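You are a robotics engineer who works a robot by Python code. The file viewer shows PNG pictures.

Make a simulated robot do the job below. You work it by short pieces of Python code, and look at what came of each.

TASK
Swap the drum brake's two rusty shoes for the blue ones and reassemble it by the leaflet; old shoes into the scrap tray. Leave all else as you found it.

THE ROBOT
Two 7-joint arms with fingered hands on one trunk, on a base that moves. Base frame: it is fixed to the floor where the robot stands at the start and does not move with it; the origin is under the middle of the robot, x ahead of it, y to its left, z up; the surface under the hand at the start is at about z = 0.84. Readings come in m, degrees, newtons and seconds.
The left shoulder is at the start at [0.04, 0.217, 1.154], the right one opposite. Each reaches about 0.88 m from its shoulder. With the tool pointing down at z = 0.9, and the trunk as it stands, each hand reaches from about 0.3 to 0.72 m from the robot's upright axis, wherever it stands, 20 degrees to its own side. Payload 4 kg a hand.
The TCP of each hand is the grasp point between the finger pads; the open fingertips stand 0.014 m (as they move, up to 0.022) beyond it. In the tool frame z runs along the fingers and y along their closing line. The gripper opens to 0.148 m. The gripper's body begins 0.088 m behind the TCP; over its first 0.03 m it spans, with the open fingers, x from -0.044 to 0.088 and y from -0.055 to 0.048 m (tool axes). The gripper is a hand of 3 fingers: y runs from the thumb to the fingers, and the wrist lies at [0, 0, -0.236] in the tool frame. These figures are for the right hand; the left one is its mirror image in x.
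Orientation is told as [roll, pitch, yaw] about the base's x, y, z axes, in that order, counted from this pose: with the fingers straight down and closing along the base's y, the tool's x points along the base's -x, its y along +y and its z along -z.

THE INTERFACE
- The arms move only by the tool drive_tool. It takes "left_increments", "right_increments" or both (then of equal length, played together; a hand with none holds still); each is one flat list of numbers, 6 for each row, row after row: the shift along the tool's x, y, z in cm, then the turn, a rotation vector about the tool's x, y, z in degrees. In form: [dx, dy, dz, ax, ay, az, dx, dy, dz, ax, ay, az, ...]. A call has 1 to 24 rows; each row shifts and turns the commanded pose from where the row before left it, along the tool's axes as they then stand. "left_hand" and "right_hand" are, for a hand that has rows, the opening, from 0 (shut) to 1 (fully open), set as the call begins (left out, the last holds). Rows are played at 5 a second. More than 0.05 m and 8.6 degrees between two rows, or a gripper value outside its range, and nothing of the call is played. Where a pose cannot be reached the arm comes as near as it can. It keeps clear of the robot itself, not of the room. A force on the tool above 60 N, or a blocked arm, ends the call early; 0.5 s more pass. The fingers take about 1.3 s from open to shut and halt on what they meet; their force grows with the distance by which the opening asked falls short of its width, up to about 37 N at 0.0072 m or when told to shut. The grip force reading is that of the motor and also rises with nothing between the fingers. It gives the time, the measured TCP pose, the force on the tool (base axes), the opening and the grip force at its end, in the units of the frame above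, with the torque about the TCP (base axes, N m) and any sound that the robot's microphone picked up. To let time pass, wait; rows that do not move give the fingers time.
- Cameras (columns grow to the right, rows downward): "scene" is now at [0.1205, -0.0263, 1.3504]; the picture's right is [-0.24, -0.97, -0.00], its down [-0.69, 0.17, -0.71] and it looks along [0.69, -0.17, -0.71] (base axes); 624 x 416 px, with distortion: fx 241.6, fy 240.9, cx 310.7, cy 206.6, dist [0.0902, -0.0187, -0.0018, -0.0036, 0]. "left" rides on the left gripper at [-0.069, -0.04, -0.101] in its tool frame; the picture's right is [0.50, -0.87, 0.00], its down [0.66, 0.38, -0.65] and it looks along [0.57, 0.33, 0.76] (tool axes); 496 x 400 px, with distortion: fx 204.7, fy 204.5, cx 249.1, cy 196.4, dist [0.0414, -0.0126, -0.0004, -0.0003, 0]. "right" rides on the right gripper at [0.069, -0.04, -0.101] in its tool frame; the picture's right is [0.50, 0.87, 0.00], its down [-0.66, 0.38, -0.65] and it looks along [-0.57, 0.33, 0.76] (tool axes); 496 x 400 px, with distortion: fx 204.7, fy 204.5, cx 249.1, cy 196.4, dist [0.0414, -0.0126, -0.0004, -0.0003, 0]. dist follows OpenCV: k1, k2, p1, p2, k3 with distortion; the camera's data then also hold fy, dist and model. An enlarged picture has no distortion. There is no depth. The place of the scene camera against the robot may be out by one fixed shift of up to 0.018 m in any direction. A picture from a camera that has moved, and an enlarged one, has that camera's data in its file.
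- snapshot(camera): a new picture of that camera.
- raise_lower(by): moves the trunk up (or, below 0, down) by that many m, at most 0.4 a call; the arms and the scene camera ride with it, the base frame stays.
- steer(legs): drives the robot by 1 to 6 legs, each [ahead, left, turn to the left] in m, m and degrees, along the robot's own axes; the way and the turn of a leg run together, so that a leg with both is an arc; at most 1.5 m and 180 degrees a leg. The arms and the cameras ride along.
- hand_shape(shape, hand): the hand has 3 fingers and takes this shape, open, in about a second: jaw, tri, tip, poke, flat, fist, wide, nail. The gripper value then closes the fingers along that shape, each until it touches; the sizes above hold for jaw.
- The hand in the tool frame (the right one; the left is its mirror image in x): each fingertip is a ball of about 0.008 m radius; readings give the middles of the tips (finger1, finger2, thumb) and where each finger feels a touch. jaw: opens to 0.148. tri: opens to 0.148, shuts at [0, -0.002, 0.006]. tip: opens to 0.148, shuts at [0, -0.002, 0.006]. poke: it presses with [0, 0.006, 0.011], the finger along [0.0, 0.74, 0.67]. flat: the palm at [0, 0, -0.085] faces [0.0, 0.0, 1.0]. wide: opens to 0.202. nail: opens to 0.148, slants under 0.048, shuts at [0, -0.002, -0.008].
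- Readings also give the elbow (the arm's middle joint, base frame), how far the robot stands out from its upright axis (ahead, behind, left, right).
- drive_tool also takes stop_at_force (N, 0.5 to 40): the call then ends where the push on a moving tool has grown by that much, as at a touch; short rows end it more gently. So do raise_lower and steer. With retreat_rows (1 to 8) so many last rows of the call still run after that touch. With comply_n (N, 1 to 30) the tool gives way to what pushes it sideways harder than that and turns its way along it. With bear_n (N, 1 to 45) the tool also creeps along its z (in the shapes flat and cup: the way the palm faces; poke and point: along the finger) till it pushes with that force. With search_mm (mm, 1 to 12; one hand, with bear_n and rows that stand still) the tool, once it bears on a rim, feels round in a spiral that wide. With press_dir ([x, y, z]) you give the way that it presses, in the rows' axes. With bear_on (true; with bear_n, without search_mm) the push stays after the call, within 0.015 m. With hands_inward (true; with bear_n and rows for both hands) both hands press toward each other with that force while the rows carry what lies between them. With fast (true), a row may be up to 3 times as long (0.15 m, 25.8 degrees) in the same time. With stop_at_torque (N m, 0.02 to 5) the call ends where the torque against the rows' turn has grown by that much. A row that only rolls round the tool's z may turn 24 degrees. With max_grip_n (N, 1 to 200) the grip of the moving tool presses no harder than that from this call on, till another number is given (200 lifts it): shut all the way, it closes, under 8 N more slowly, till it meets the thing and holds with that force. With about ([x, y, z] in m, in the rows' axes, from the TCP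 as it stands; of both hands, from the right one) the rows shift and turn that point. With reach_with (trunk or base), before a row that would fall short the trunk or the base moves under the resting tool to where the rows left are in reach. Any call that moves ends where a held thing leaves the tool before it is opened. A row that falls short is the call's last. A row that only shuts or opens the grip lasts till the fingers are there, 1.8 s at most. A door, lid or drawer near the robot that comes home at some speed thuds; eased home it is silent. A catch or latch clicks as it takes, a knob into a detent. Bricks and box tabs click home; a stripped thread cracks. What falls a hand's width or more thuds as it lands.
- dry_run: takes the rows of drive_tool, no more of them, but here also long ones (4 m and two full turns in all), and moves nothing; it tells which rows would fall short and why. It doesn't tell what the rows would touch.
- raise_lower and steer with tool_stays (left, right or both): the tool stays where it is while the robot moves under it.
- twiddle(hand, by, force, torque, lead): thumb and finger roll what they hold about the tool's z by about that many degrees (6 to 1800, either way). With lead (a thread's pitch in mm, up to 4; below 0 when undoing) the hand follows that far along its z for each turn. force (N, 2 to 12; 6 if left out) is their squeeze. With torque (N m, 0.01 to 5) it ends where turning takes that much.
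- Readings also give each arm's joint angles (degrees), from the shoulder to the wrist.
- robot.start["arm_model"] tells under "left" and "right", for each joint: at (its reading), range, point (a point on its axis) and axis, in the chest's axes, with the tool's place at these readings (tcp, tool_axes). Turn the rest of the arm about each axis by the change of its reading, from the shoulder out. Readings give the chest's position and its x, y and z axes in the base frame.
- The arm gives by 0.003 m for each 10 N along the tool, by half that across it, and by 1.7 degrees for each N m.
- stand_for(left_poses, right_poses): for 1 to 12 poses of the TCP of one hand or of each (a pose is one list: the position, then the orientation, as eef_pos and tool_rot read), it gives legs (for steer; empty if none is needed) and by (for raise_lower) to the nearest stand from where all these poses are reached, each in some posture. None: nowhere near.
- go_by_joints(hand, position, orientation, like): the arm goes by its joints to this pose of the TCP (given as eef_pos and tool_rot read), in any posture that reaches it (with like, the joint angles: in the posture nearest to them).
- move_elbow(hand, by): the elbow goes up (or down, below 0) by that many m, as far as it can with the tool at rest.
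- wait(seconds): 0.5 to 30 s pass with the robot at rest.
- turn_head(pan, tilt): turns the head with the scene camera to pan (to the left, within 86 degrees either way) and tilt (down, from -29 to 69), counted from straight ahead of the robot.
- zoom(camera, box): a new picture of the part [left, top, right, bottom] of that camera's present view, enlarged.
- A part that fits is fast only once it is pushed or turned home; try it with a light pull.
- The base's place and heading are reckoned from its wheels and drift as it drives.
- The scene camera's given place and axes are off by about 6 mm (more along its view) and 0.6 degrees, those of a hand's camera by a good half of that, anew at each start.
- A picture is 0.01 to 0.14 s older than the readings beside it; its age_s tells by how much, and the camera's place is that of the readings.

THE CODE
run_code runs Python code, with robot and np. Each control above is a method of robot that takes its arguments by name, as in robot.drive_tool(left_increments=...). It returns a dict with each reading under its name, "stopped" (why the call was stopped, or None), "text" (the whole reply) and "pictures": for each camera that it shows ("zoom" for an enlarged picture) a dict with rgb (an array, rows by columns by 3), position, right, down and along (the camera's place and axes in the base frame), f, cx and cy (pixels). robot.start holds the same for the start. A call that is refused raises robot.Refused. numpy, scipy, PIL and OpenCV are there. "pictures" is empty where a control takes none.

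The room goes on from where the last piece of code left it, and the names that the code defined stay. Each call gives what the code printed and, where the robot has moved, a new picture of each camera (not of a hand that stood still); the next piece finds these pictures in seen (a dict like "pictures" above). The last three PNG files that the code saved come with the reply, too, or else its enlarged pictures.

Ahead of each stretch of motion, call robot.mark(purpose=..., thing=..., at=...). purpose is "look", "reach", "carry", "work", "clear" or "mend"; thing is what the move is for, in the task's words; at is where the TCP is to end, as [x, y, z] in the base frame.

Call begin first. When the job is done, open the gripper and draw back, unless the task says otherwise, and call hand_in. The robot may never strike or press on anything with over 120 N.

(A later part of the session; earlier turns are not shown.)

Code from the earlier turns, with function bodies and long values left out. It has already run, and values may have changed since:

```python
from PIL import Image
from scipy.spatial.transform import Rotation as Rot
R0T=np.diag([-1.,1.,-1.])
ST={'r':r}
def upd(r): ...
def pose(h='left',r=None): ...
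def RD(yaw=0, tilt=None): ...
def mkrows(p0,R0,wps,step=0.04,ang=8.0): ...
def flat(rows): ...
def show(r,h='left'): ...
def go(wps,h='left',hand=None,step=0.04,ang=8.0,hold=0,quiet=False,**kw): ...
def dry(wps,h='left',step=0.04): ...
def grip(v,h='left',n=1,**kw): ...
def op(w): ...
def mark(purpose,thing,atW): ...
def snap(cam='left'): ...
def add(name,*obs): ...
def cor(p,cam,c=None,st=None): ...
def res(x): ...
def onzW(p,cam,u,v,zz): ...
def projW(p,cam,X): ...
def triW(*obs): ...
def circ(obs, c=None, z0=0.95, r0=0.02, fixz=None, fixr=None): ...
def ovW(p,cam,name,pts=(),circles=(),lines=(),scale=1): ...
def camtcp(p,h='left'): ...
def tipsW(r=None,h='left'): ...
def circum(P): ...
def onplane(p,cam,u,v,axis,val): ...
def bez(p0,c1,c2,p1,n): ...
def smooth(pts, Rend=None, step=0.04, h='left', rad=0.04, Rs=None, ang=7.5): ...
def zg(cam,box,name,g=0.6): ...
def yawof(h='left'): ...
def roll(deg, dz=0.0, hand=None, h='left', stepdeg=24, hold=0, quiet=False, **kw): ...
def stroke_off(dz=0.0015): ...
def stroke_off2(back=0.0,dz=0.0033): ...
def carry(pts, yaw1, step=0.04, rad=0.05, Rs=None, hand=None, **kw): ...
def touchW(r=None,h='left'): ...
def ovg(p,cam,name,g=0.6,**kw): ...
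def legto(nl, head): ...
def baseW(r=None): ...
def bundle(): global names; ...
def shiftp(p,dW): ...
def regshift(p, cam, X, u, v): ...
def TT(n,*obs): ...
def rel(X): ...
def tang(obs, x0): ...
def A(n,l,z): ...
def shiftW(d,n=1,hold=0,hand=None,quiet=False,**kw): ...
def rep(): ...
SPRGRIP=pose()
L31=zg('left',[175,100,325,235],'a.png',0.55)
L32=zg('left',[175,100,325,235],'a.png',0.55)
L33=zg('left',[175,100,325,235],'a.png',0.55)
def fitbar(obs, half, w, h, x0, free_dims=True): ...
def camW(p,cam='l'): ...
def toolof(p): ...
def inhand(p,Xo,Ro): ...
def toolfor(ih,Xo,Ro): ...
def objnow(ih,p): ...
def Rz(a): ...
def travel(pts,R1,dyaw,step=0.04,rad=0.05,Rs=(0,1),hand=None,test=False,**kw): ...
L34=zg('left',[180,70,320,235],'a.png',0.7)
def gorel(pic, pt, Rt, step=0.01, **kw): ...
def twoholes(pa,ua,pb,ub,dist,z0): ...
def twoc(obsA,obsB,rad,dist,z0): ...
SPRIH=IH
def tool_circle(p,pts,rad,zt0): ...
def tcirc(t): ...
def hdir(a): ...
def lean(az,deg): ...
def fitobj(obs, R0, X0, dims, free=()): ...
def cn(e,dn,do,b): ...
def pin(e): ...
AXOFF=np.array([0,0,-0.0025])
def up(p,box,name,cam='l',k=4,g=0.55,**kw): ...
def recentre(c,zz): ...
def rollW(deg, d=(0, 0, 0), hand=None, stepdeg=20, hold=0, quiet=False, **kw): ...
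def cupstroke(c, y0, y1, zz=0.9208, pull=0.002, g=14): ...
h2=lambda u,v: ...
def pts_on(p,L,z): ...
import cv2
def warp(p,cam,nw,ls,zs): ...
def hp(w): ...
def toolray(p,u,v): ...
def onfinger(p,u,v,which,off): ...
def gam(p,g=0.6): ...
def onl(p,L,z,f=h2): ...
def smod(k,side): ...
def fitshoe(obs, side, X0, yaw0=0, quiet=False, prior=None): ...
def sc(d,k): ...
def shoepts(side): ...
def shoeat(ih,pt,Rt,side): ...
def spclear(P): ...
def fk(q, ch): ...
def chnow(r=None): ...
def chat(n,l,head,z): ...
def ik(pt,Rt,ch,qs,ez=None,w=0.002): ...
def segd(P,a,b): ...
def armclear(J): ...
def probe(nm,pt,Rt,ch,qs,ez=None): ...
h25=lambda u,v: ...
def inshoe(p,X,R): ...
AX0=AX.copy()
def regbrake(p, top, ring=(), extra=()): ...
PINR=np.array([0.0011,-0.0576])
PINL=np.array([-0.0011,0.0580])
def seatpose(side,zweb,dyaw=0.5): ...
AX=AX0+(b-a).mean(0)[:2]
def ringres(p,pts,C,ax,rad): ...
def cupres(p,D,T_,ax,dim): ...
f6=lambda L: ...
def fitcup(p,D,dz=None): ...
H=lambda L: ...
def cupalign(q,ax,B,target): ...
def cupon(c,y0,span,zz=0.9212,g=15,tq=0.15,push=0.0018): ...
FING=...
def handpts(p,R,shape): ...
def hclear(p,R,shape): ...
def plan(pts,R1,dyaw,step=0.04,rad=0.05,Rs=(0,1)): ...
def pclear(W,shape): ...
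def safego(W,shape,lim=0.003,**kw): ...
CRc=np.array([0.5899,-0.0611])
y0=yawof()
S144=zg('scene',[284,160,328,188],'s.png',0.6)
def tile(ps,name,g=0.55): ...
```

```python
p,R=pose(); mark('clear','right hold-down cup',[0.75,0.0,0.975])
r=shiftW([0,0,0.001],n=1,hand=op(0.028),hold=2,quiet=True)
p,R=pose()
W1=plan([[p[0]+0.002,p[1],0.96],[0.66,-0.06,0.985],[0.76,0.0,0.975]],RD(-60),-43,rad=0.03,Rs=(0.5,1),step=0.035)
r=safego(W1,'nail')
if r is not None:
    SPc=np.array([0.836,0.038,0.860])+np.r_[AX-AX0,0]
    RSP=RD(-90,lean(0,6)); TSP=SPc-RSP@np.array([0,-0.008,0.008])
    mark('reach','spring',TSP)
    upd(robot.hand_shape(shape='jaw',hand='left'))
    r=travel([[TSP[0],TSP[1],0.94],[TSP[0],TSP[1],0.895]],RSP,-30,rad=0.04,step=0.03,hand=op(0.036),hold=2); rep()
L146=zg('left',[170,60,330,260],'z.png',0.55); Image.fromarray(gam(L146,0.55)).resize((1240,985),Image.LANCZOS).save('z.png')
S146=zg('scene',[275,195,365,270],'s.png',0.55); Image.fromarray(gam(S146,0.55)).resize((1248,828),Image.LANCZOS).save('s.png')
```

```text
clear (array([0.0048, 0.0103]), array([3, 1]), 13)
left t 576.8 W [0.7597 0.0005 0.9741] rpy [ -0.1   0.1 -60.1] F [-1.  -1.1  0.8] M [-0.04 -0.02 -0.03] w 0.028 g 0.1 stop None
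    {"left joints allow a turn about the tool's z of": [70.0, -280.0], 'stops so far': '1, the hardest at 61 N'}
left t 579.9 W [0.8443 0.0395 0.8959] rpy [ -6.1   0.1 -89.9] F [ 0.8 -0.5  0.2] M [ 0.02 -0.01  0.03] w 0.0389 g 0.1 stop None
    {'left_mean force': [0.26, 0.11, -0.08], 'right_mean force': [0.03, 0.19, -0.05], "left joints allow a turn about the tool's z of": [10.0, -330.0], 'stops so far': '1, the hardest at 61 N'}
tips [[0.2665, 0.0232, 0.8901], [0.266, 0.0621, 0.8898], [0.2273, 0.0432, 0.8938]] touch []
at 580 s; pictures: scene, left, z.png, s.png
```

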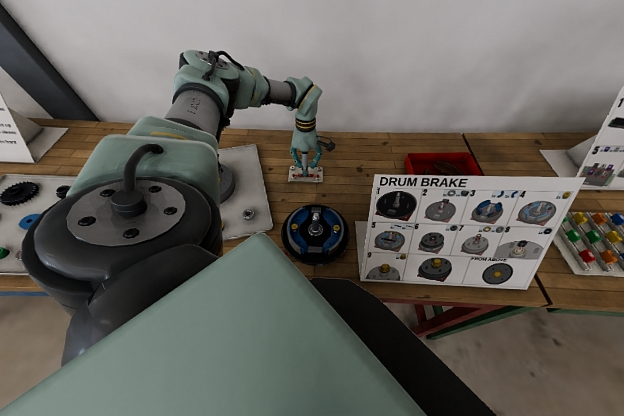

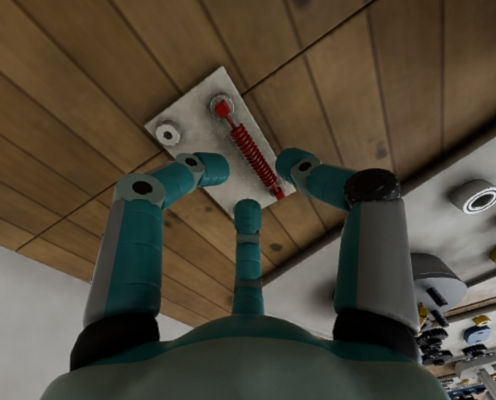

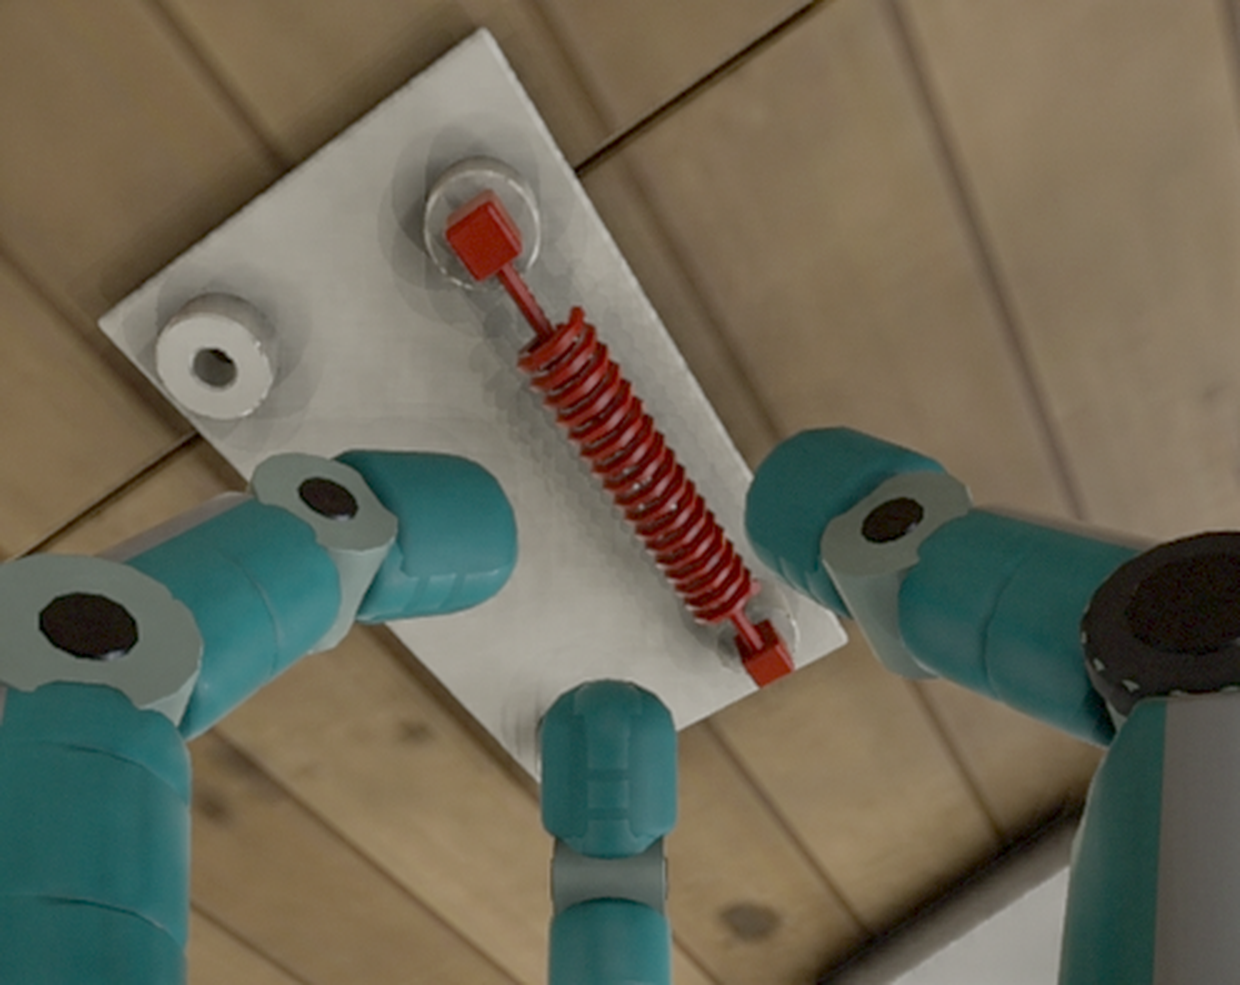

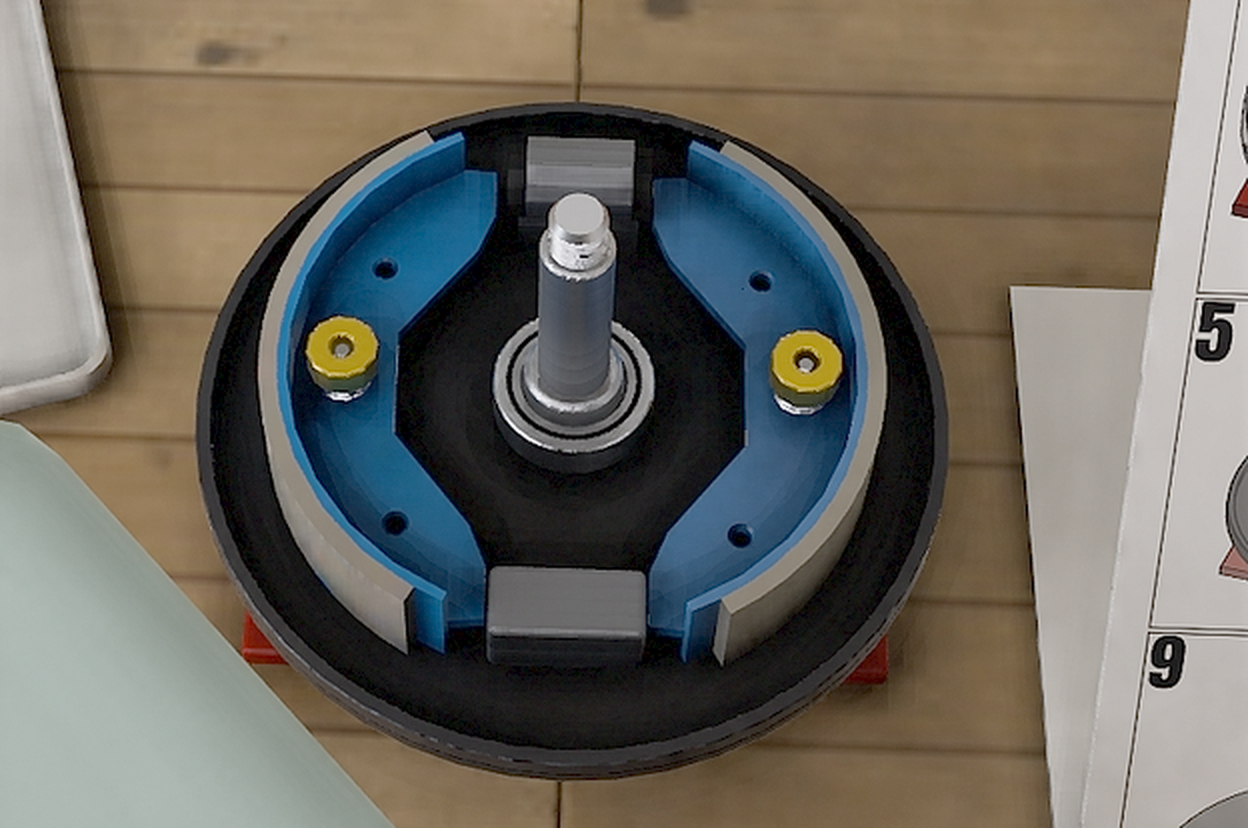

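```python
Pr,Pl=twoholes(L146,h25(483,240),L146,h25(769,666),0.0855,0.862); print(Pr,Pl,toolof(L146)[0])
ys=np.degrees(np.arctan2(*(Pl-Pr)[[1,0]]))-90; Cs=(Pr+Pl)/2-[0,0,0.0025]
RSP=Rz(ys)@RD(-90,lean(0,6)); TSP=Cs-RSP@np.array([0,-0.0078,0.0075]); print(ys,TSP)
r=gorel(L146,TSP+[0,0,0.013],RSP,step=0.008)
r=shiftW([0,0,-0.013],n=3,stop_at_force=3,hold=1); rep()
r=shiftW([0,0,0],n=1,hand=0.0,max_grip_n=4,hold=7); rep()
L147=zg('left',[170,70,330,270],'z.png',0.55)
```

```text
[ 0.8356 -0.0045  0.8646] [0.8335 0.081  0.8646] [0.8455 0.0387 0.8953]
1.3941286518625589 [0.8431 0.0384 0.8688]
left t 580.8 W [0.8414 0.0397 0.8828] rpy [ -6.1   0.  -89. ] F [-1.3 -0.1 -0.2] M [-0.02 -0.01 -0.01] w 0.0353 g 0.0 stop None
    {"left joints allow a turn about the tool's z of": [10.0, -330.0], 'stops so far': '1, the hardest at 61 N'}
left t 582.0 W [0.8415 0.0396 0.8676] rpy [ -6.1   0.  -89. ] F [-0.6  0.5 -0.4] M [ 0.02 -0.01 -0.03] w 0.0353 g 0.1 stop None
    {"left joints allow a turn about the tool's z of": [10.0, -330.0], 'stops so far': '1, the hardest at 61 N'}
tips [[0.2659, 0.0222, 0.8599], [0.2647, 0.0662, 0.8611], [0.2269, 0.0429, 0.865]] touch []
left t 584.3 W [0.8424 0.0391 0.8696] rpy [ -6.1   0.  -89. ] F [0.2 0.6 0.9] M [-0.02  0.02  0.02] w 0.0106 g 3.3 stop None
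    {'left_mean force': [0.06, -0.01, 0.49], 'left_touch': [[-0.0032, 0.0007, 0.0061], [0.0037, 0.0016, 0.0069], [-0.0003, -0.0134, 0.0082]], 'right_mean force': [-0.01, 0.14, -0.21], "left joints allow a turn about the tool's z of": [10.0, -330.0], 'stops so far': '1, the hardest at 61 N'}
tips [[0.259, 0.036, 0.8646], [0.2582, 0.0501, 0.8635], [0.2349, 0.0429, 0.8656]] touch [[0.2543, 0.0399, 0.8635], [0.255, 0.0468, 0.8626], [0.24, 0.0426, 0.8629]]
at 584 s; pictures: scene, left, z.png
```

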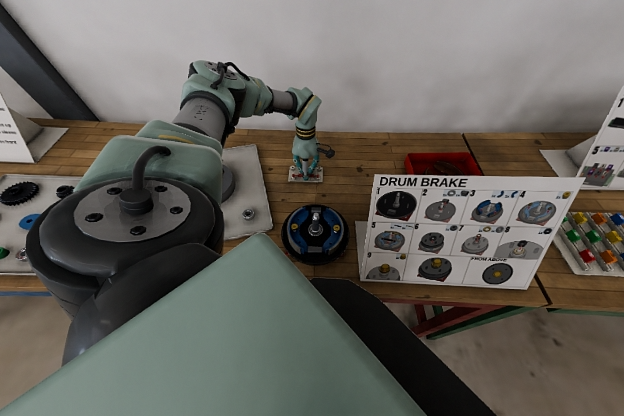

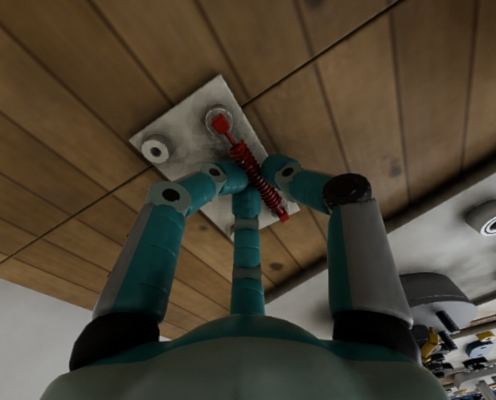

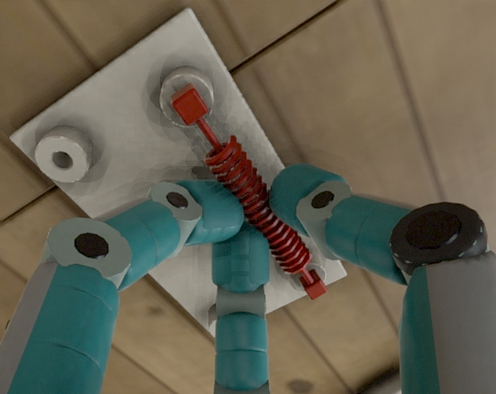

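```python
r=shiftW([0,0,-0.0008],n=1,hold=3,hand=0.0,max_grip_n=16); rep()
mark('carry','spring',A(-0.033,0,0.919))
r=shiftW([0,0,0.012],n=4,stop_at_force=6)
if not r['stopped']: r=shiftW([-0.004,0,0.018],n=2,hold=1); rep()
L148=zg('left',[195,105,305,235],'z.png',0.55); Image.fromarray(gam(L148,0.55)).resize((1240,985),Image.LANCZOS).save('z.png')
S148=zg('scene',[284,155,328,185],'s.png',0.6); Image.fromarray(gam(S148,0.6)).resize((1248,828),Image.LANCZOS).save('s.png')
```

```text
left t 585.5 W [0.8425 0.0388 0.8694] rpy [ -6.1   0.  -89. ] F [-0.2  0.9  3.6] M [-0.02  0.05 -0.03] w 0.0114 g 5.0 stop None
    {'left_mean force': [-0.16, 0.89, 3.46], 'left_touch': [None, None, [-0.0005, -0.0138, 0.0077]], 'right_mean force': [-0.21, 0.11, 0.13], "left joints allow a turn about the tool's z of": [10.0, -330.0], 'stops so far': '1, the hardest at 61 N'}
tips [[0.2579, 0.0366, 0.8647], [0.2578, 0.0489, 0.8632], [0.235, 0.0426, 0.8654]] touch [[0.2398, 0.0421, 0.8632]]
left t 586.7 W [0.8425 0.0402 0.8809] rpy [ -6.1   0.  -89. ] F [ 0.5  0.9 -0.9] M [-0.03  0.01  0.  ] w 0.0113 g 5.3 stop None
    {'left_touch': [None, None, [0.0004, -0.012, 0.008]], "left joints allow a turn about the tool's z of": [10.0, -330.0], 'stops so far': '1, the hardest at 61 N'}
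left t 587.5 W [0.8389 0.0396 0.8988] rpy [ -6.   0. -89.] F [ 0.5  0.  -0.7] M [-0.01  0.01  0.  ] w 0.0113 g 5.0 stop None
    {'left_touch': [None, None, [0.0003, -0.012, 0.0088]], "left joints allow a turn about the tool's z of": [10.0, -330.0], 'stops so far': '1, the hardest at 61 N'}
tips [[0.2543, 0.0374, 0.8941], [0.2542, 0.0497, 0.8926], [0.2322, 0.0432, 0.8952]] touch [[0.2379, 0.0437, 0.8913]]
at 587 s; pictures: scene, left, z.png, s.png
```

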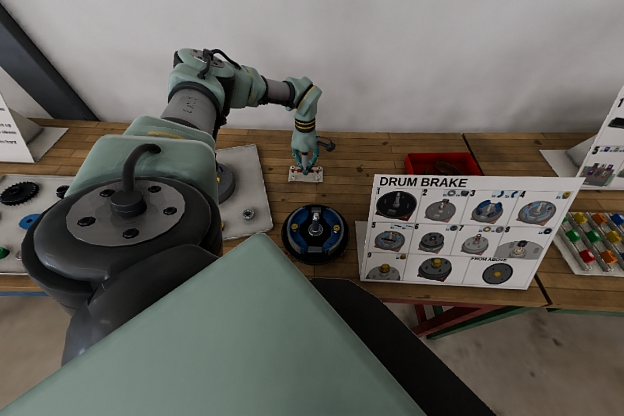

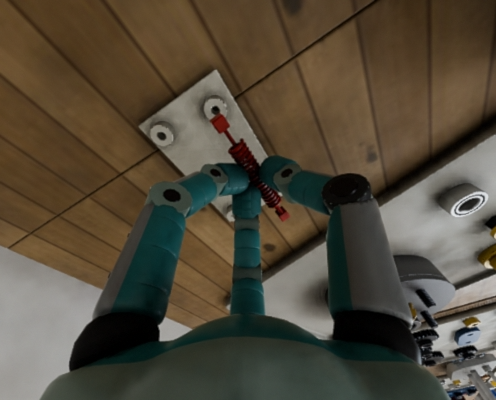

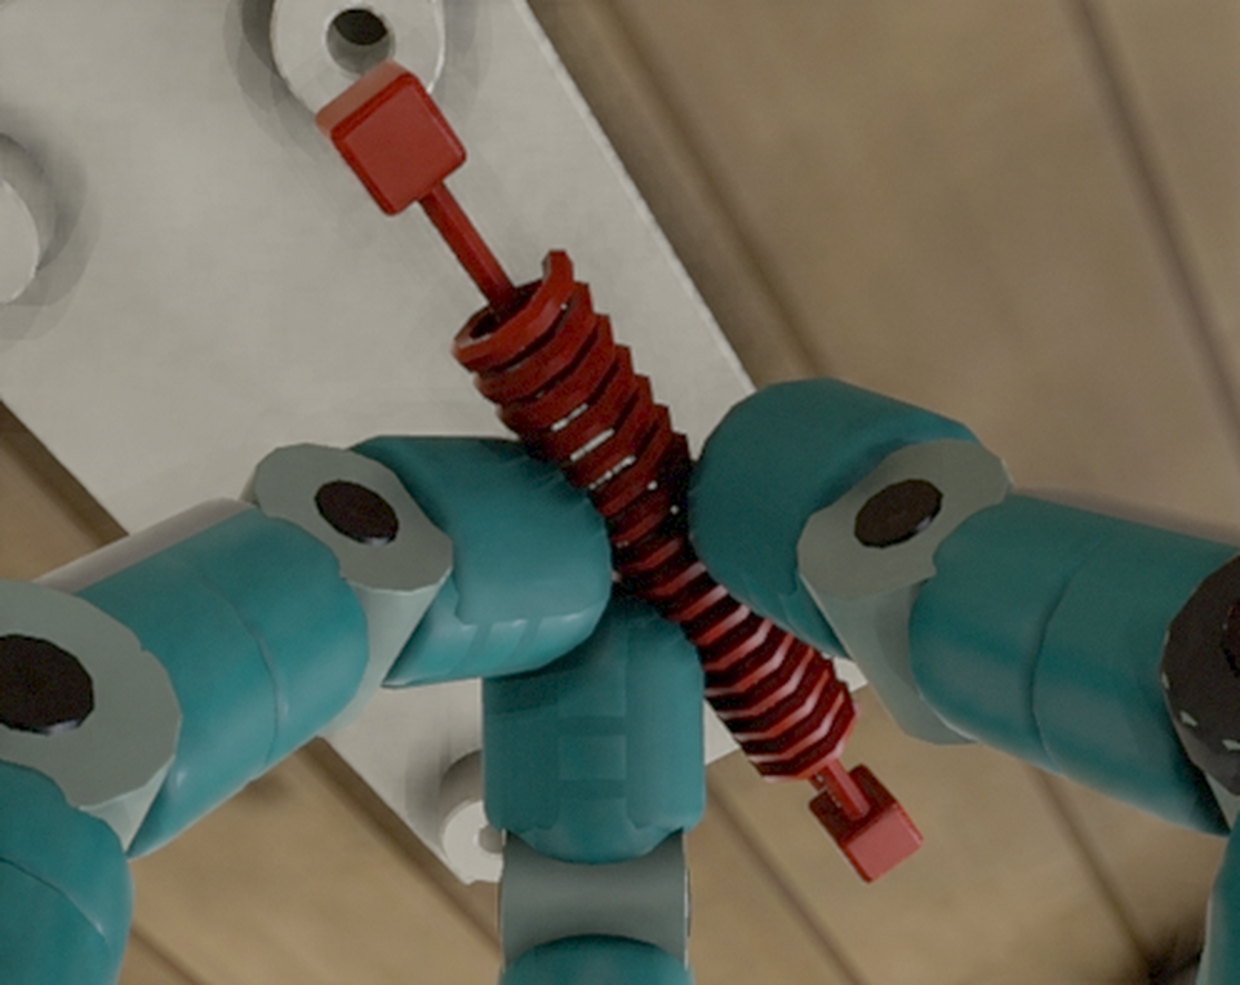

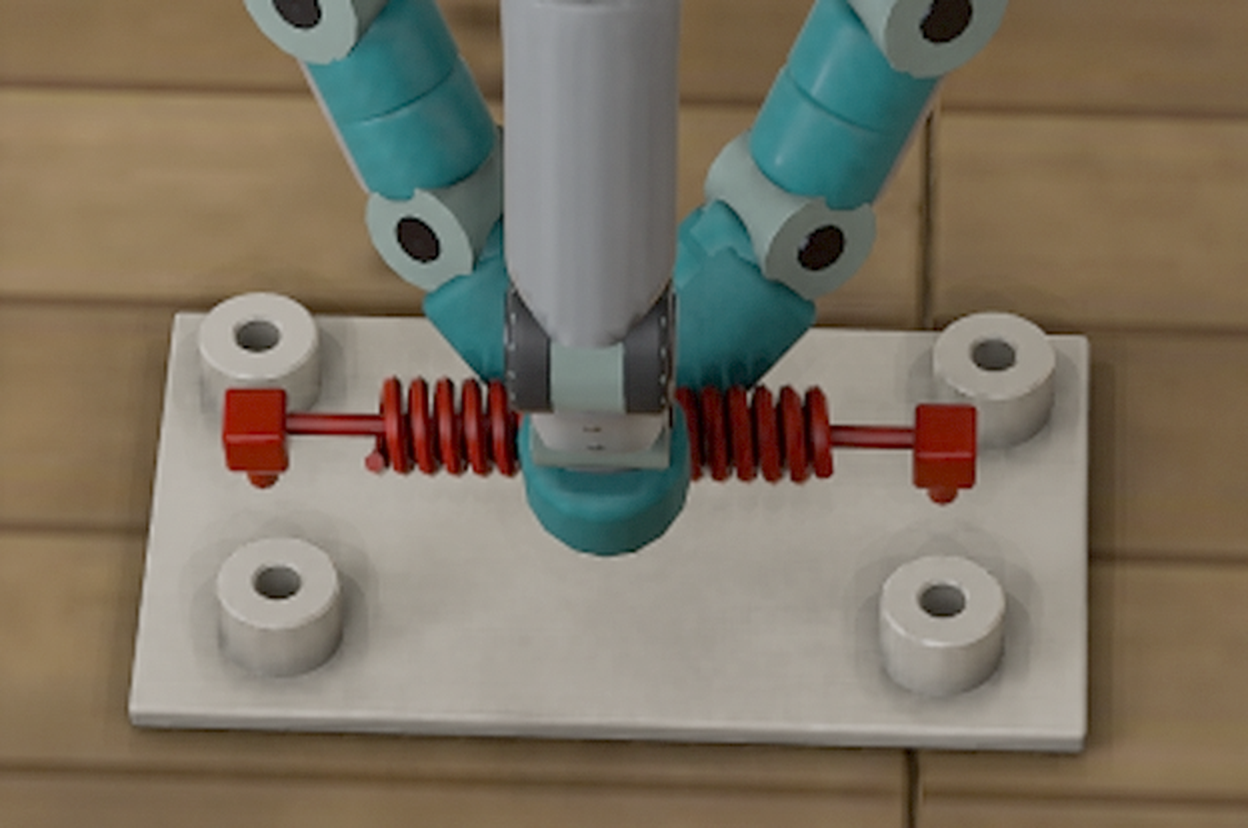

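```python
SPD=dict(half=0.0428,w=0.0075,h=0.008,pin=0.008)
def ob(cam,p,k,L): return [(cam,p,fn,(u+0.5)/k-0.5,(v+0.5)/k-0.5) for fn,u,v in L]
obsL=ob('l',L148,2.5,[(cn(-1,-1,1,0),410,72),(cn(-1,1,1,0),329,134),(cn(-1,1,-1,0),388,217),(cn(-1,-1,-1,0),468,158),(cn(-1,-1,1,1),392,60),(cn(-1,1,1,1),314,120),
   (cn(1,1,1,0),869,884),(cn(1,-1,1,0),924,843),(cn(1,1,-1,0),838,846),(cn(1,-1,-1,0),892,806),(cn(1,-1,-1,1),863,764),(cn(1,1,-1,1),808,806)])
Xs_,Rs_,dm,res_=fitobj(obsL,np.eye(3),[0.831,0.039,0.893],SPD,free=('w','h')); print(Xs_,np.degrees(Rot.from_matrix(Rs_).as_rotvec()).round(1),dm,res_)
pt,Rt=toolof(L148); axp=Xs_+Rs_@AXOFF; print('axis in tool',(Rt.T@(axp-pt)).round(4),'tips',ST['r']['left_fingertips'])
r=upd(robot.wait(seconds=1.0)); show(r)
L149=zg('left',[195,105,305,235],'z.png',0.55)
a_=L148['rgb'][...,0].astype(np.float32)-L148['rgb'][...,1]; b_=L149['rgb'][...,0].astype(np.float32)-L149['rgb'][...,1]
print('creep px',cv2.phaseCorrelate(np.clip(a_,0,None),np.clip(b_,0,None))[0])
```

```text
[0.83   0.0398 0.8913] [  0.5 -14.8   1.7] {'w': np.float64(0.0073), 'h': np.float64(0.0075)} [ 0.   0.2  0.2  0.1  0.2  0.1 -0.2  0.1 -0.3 -0.   0.1 -0.4 -0.3  0.4 -0.1  0.4 -0.  -0.3  0.6 -0.7 -0.   0.3 -0.1 -0.  -0.1 -0.2]
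axis in tool [ 0.0007 -0.0073  0.0097] tips [[-0.0063, 0.0039, 0.0043], [0.006, 0.0042, 0.0058], [-0.0001, -0.0181, 0.0055]]
left t 588.5 W [0.839  0.0396 0.8986] rpy [ -6.1   0.  -89. ] F [-0.2  0.5  0.2] M [ 0.01  0.01 -0.02] w 0.0113 g 4.6 stop None
    {'left_mean force': [-0.14, -0.06, -0.2], 'left_touch': [None, None, [-0.0006, -0.0125, 0.0078]], 'right_mean force': [0.15, 0.08, -0.29], 'stops so far': '1, the hardest at 61 N'}
creep px (0.01249745887847098, 0.020693012642794884)
at 588 s; pictures: scene, z.png
```

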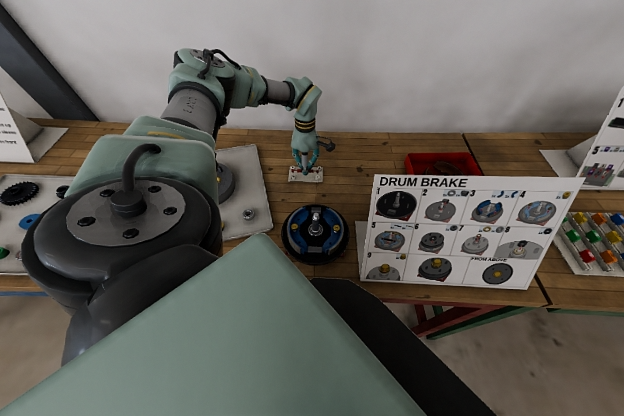

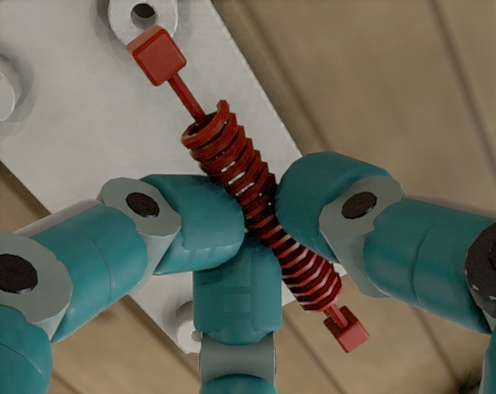

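```python
IHS=inhand(L148,Xs_,Rs_)
Hs=pts_on(S146,[(394,522),(740,535),(385,268),(761,281)],0.905); pinsS=pts_on(S146,[(342,350),(805,364)],0.921); bias=pinsS.mean(0)[:2]-(AX+(PINL+PINR)/2); print('bias',bias)
Hs[:,:2]-=bias; print(rel(Hs))
def barpose(Hl,Hr,ztip,D):
    yw=np.degrees(np.arctan2(*(Hl-Hr)[[1,0]]))-90; c=(Hl+Hr)/2; return np.array([c[0],c[1],ztip+D['h']+D['pin']]),Rz(yw)
SPD['w'],SPD['h']=0.0073,0.0077
FING['jawS']=[(0.012,-0.005),(0.027,0.012),(0.044,0.042),(0.04,0.089)]
for zt in (0.897,0.907,0.92,0.94):
    pt,Rt=toolfor(IHS,*barpose(Hs[0],Hs[1],zt,SPD)); print(zt,rel(pt),np.degrees(Rot.from_matrix(Rt@R0T).as_euler('xyz')).round(1),hclear(pt,Rt,'jawS'),hclear(pt,Rt,'jaw'))
pt,Rt=toolfor(IHS,*barpose(Hs[0],Hs[1],0.915,SPD))
p,R=pose()
for pts in ([[p[0]-0.005,p[1],0.96],[0.70,0.03,1.025],[pt[0]-0.004,pt[1],1.025],[pt[0]-0.006,pt[1],0.97],pt],):
    W1=plan(pts,Rt,0,rad=0.03,Rs=(0.1,0.8),step=0.03); print(pclear(W1,'jawS'),dry([W1[len(W1)*2//3][:2],W1[len(W1)*3//4][:2],W1[-1][:2]]))
    print([round(spclear(w[0]+w[1]@IHS[0]+np.array([[0,l_,z_] for l_ in np.linspace(-0.045,0.045,13) for z_ in (0,-0.016)])@(w[1]@IHS[1]).T)-0.0065,3) for w in W1])
```

```text
bias [-0.0011  0.0009]
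[[-0.0402  0.0426  0.905 ]
 [-0.0391 -0.043   0.905 ]
 [ 0.0338  0.0512  0.905 ]
 [ 0.0351 -0.0478  0.905 ]]
0.897 [-0.0293 -0.0009  0.9167] [-20.8  -0.4 -89.8] (np.float64(0.0024), np.float64(0.034)) (np.float64(0.0024), np.float64(0.034))
0.907 [-0.0293 -0.0009  0.9267] [-20.8  -0.4 -89.8] (np.float64(0.0067), np.float64(0.0365)) (np.float64(0.0114), np.float64(0.0365))
0.92 [-0.0293 -0.0009  0.9397] [-20.8  -0.4 -89.8] (np.float64(0.0067), np.float64(0.0402)) (np.float64(0.0114), np.float64(0.0402))
0.94 [-0.0293 -0.0009  0.9597] [-20.8  -0.4 -89.8] (np.float64(0.0067), np.float64(0.0468)) (np.float64(0.0114), np.float64(0.0468))
(array([0.0067, 0.0388]), array([15, 15]), 16) every row is in reach
left fingertips at the last pose, as now bent (base frame): [[0.511, -0.229, 0.928], [0.515, -0.218, 0.927], [0.494, -0.216, 0.935]]
[np.float64(0.226), np.float64(0.222), np.float64(0.206), np.float64(0.18), np.float64(0.154), np.float64(0.129), np.float64(0.104), np.float64(0.077), np.float64(0.049), np.float64(0.024), np.float64(0.012), np.float64(0.016), np.float64(0.028), np.float64(0.029), np.float64(0.026), np.float64(0.024)]
at 588 s; pictures: scene
```

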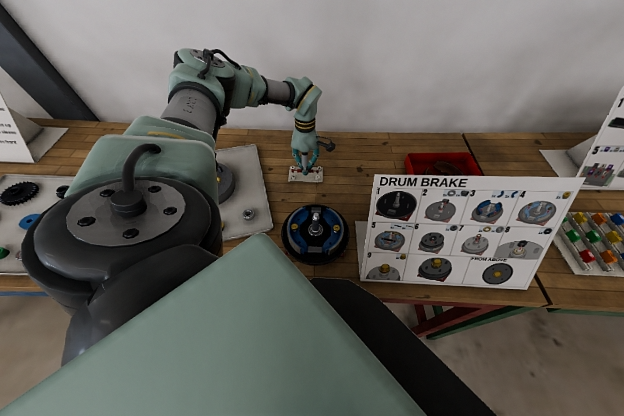

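```python
r=safego(W1,'jawS',hold=1); rep()
L150=zg('left',[185,85,315,245],'z.png',0.5); Image.fromarray(gam(L150,0.5)).resize((1240,985),Image.LANCZOS).save('z.png')
S150=zg('scene',[292,222,338,252],'s.png',0.55); Image.fromarray(gam(S150,0.55)).resize((1248,828),Image.LANCZOS).save('s.png')
```

```text
clear (array([0.0067, 0.0388]), array([15, 15]), 16)
left t 592.2 W [ 0.5573 -0.0055  0.934 ] rpy [-20.7  -0.4 -89.4] F [ 0.2  0.3 -0.2] M [ 0.02 -0.   -0.02] w 0.0111 g 5.2 stop None
    {'left_touch': [None, None, [-0.0002, -0.0115, 0.008]], "left joints allow a turn about the tool's z of": [60.0, -290.0], 'stops so far': '1, the hardest at 61 N'}
tips [[-0.0286, -0.0077, 0.9286], [-0.0287, 0.0041, 0.928], [-0.0479, -0.0012, 0.9352]] touch [[-0.0444, -0.0018, 0.9306]]
at 592 s; pictures: scene, left, z.png, s.png
```

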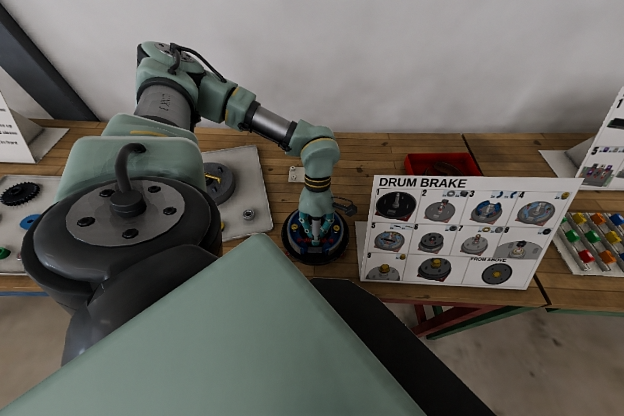

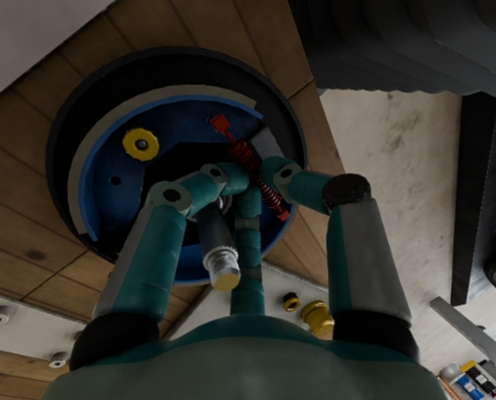

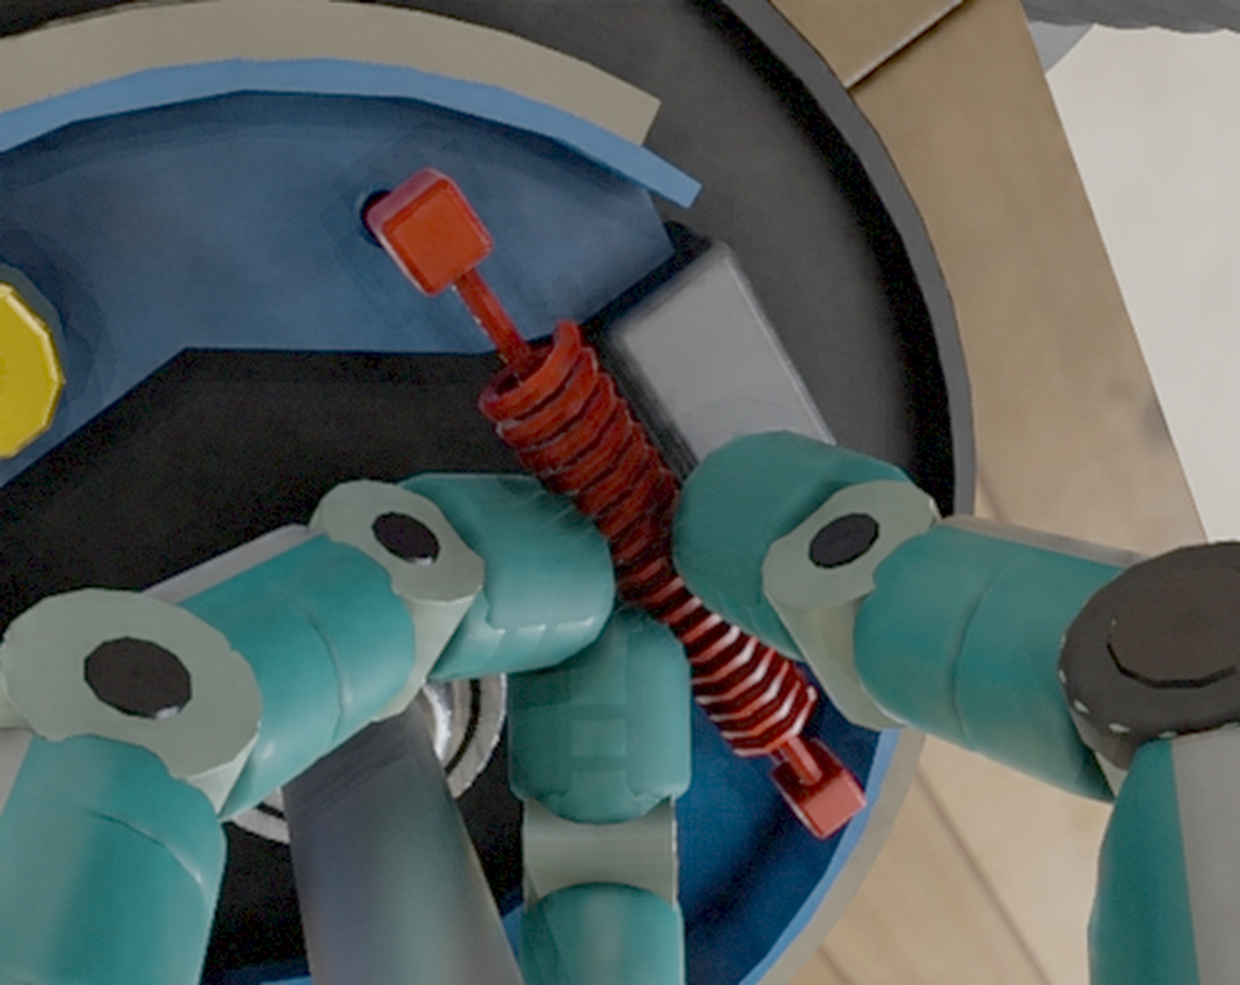

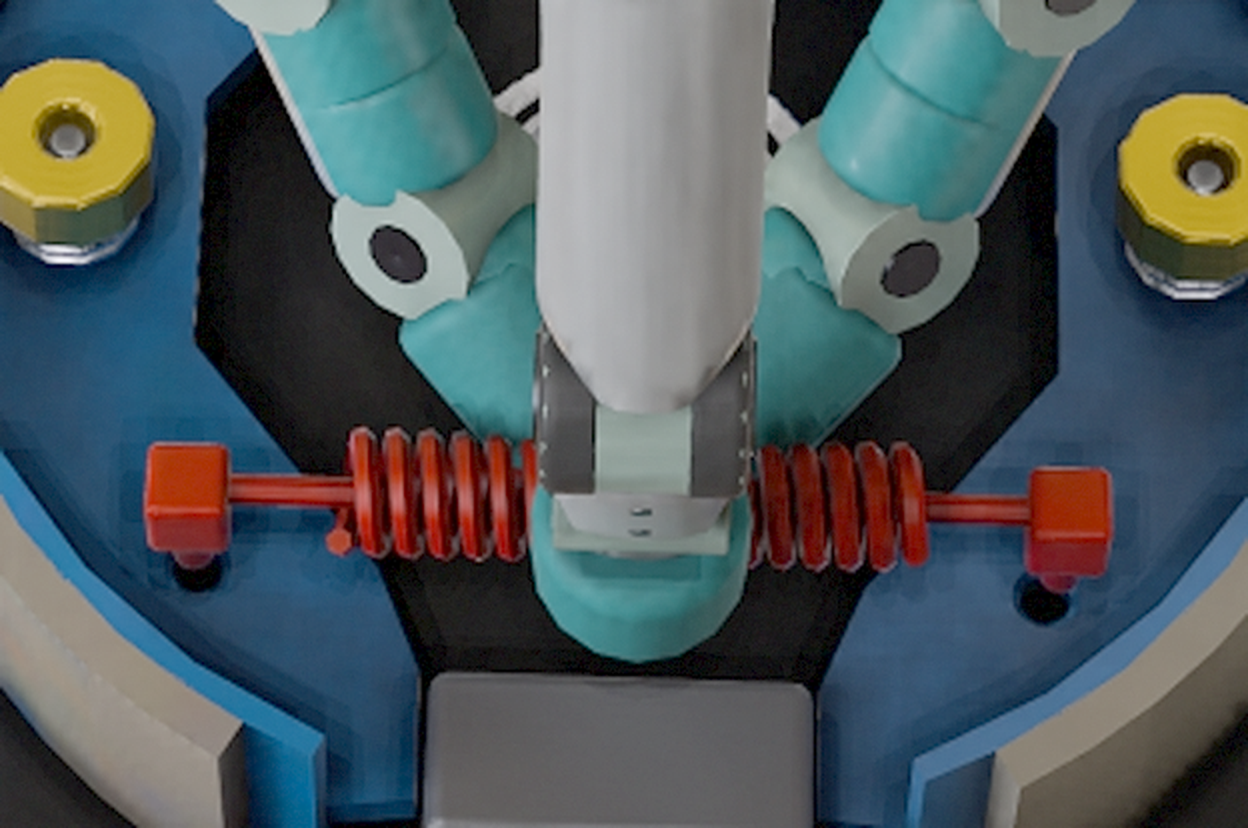

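```python
Xq,Rq=fitshoe([(L150,'l',sc(dict(spring=(384,219),c1=(187,348),k1=(481,353),r1=(693,207),o1=(702,185),e1=(674,256)),2.5))],'R',A(0,0,0.905),yaw0=1.15,prior=lambda x:np.r_[x[3:5]*600,(x[2]-0.905)*1000])
hR=Xq+Rq@smod('spring','R'); sh=Hs[1]-hR; print('left cam shift',sh); q150=shiftp(L150,sh)
hs=pts_on(S150,[(197,570),(1043,600)],0.905); shs=Hs[:2].mean(0)-hs.mean(0); qs150=shiftp(S150,shs); print(shs,rel(hs+shs))
oL=ob('l',q150,2.5,[(cn(-1,-1,1,0),448,176),(cn(-1,1,1,0),378,228),(cn(-1,1,-1,0),432,297),(cn(-1,-1,-1,0),497,246),(cn(-1,-1,1,1),428,166),(cn(-1,1,1,1),363,216),
   (cn(1,1,1,0),821,839),(cn(1,-1,1,0),868,803),(cn(1,-1,-1,1),815,735),(cn(1,1,-1,1),769,772)])
oS=ob('s',qs150,2.0,[(cn(1,1,1,0),148,443),(cn(1,1,-1,0),228,445),(cn(1,-1,1,0),144,513),(cn(1,-1,1,1),150,551),(cn(1,-1,-1,1),230,553),(cn(-1,1,-1,0),1032,466),(cn(-1,1,1,0),1112,469),(cn(-1,-1,1,0),1113,540),(cn(-1,-1,1,1),1105,578),(cn(-1,-1,-1,1),1026,574)])
for nm,oo in (('left',oL),('both',oL+oS)):
    X_,R_,dm,res_=fitobj(oo,np.eye(3),A(-0.04,0,0.931),SPD); tp=[X_+R_@np.array(pin(e_)(SPD)) for e_ in (1,-1)]
    print(nm,rel(X_),np.degrees(Rot.from_matrix(R_).as_rotvec()).round(1),'tips-holes',(tp[0]-Hs[0]).round(4),(tp[1]-Hs[1]).round(4),np.abs(res_).max())
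print([(projW(qs150,'s',t_)*2).round(0) for t_ in tp],'(197,556),(1060,580)')
```

```text
origin [ 0.0008 -0.0002  0.9053] rot [ 0.  -0.  -0.4] mid hole [ 0.0016 -0.0582  0.9053] res [1.8, -0.1, -0.2, 0.5, -1.8, -0.1, -0.1, 0.3, -0.2, 0.8, 0.6, -1.5, 0.1, -0.0, 0.3]
left cam shift [-0.0002  0.0002 -0.0003]
[ 0.002  -0.0006  0.    ] [[-0.0403  0.0425  0.905 ]
 [-0.039  -0.0429  0.905 ]]
left [-0.0419 -0.0026  0.9321] [-2.  -2.2  1.7] tips-holes [-0.0023 -0.0029  0.01  ] [-0.0009 -0.0028  0.0129] 0.6
both [-0.042  -0.0015  0.9293] [ 0.2 -1.6  1.5] tips-holes [-0.0025 -0.0012  0.0087] [-0.0013 -0.0012  0.0085] 1.3
[array([[202., 552.]]), array([[1061.,  575.]])] (197,556),(1060,580)
at 592 s; pictures: none, as the robot has not moved
```

```python
ih=inhand(q150,X_,R_)
Xt,Rt_=barpose(Hs[0]+[0.0002,-0.0002,0],Hs[1]+[0.0002,-0.0002,0],0.9078,SPD)
Rt_=Rt_@Rot.from_rotvec(np.radians([0,-1.6,0])).as_matrix(); Xt=Xt+[-0.0004,0,0]
pt,Rt=toolfor(ih,Xt,Rt_); print((pt-toolof(q150)[0]).round(4))
mark('work','spring',pt-[0,0,0.01])
r=gorel(q150,pt,Rt,step=0.003,stop_at_force=2)
if not r['stopped']:
    r=shiftW([0,0,-0.0085],n=6,stop_at_force=2); rep()
S151=zg('scene',[292,222,338,252],'s.png',0.55); Image.fromarray(gam(S151,0.55)).resize((1248,828),Image.LANCZOS).save('s.png')
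L151=zg('left',[185,85,315,245],'z.png',0.5)
```

```text
[ 0.0021  0.0009 -0.0058]
left t 593.2 W [ 0.5597 -0.0075  0.9285] rpy [-20.8  -0.8 -90.2] F [ 0.2 -0.1 -0.5] M [ 0.03  0.   -0.01] w 0.0111 g 4.9 stop None
    {'left_touch': [None, None, [0.0001, -0.0125, 0.0082]], "left joints allow a turn about the tool's z of": [60.0, -290.0], 'stops so far': '1, the hardest at 61 N'}
left t 594.9 W [ 0.5592 -0.0052  0.9241] rpy [-20.8  -0.7 -90.3] F [0.8 2.  2. ] M [-0.    0.01 -0.04] w 0.0112 g 5.0 stop stopped in row 6 (left hand): the force on the tool changed by as much as was asked; the commanded pose now lies on the row's line, as far along as the tool got
    {'left_touch': [None, None, [0.0, -0.012, 0.008]], "left joints allow a turn about the tool's z of": [60.0, -290.0], 'stops so far': '1, the hardest at 61 N', 'stopped in row 6 (left hand)': "the force on the tool changed by as much as was asked; the commanded pose now lies on the row's line, as far along as the tool got"}
tips [[-0.0269, -0.0075, 0.9188], [-0.0268, 0.0043, 0.9181], [-0.046, -0.0007, 0.9253]] touch [[-0.043, -0.0011, 0.9209]]
at 595 s; pictures: scene, left, s.png, z.png
```

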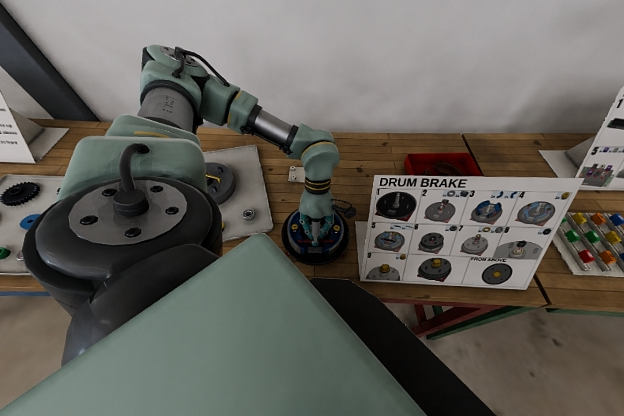

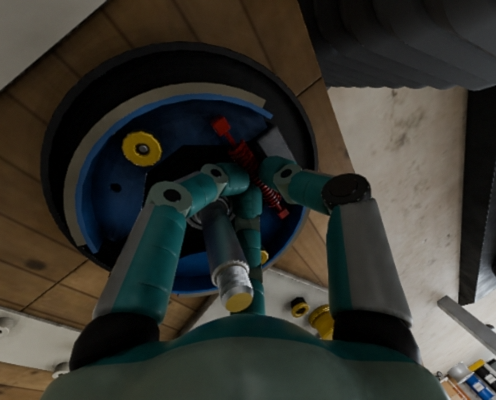

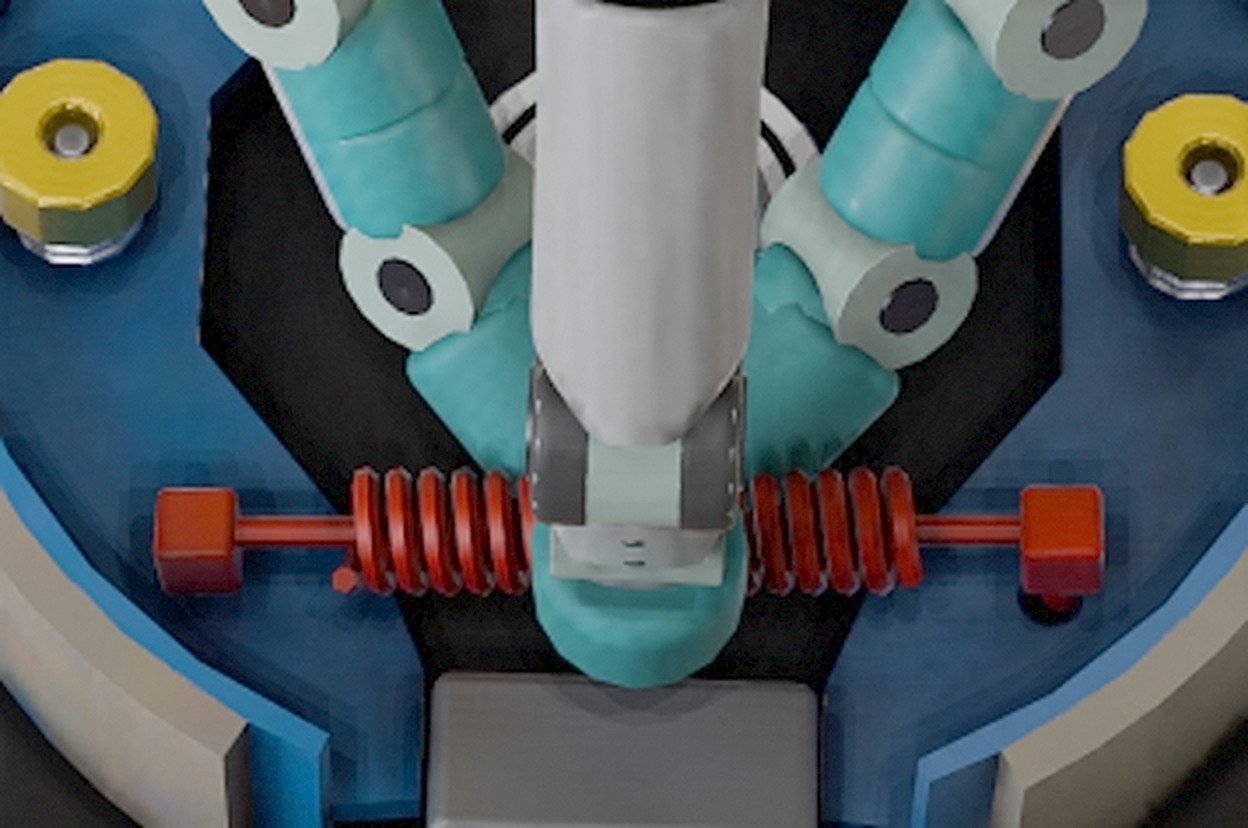

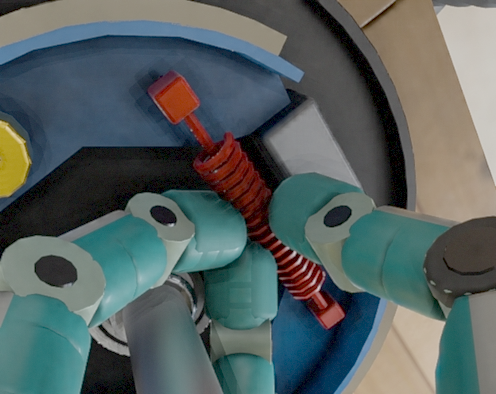

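```python
r=shiftW([0,0.0014,0.0003],n=2,hold=1,quiet=True)
r=shiftW([0,0,-0.005],n=5,stop_at_force=3); rep()
S152=zg('scene',[292,222,338,252],'s.png',0.55); Image.fromarray(gam(S152,0.55)).resize((1248,828),Image.LANCZOS).save('s.png')
L152=zg('left',[185,85,315,245],'z.png',0.5)
```

```text
left t 597.3 W [ 0.5606 -0.0049  0.9204] rpy [-20.8  -0.7 -90.2] F [-0.1 -0.9  1. ] M [0.02 0.01 0.  ] w 0.0112 g 5.0 stop stopped in row 5 (left hand): the force on the tool changed by as much as was asked; the commanded pose now lies on the row's line, as far along as the tool got
    {'left_touch': [None, None, [-0.0001, -0.0123, 0.0075]], "left joints allow a turn about the tool's z of": [60.0, -290.0], 'stops so far': '1, the hardest at 61 N', 'stopped in row 5 (left hand)': "the force on the tool changed by as much as was asked; the commanded pose now lies on the row's line, as far along as the tool got"}
tips [[-0.0255, -0.0072, 0.9151], [-0.0255, 0.0046, 0.9144], [-0.0447, -0.0003, 0.9216]] touch [[-0.0418, -0.0009, 0.9178]]
at 597 s; pictures: scene, left, s.png, z.png
```

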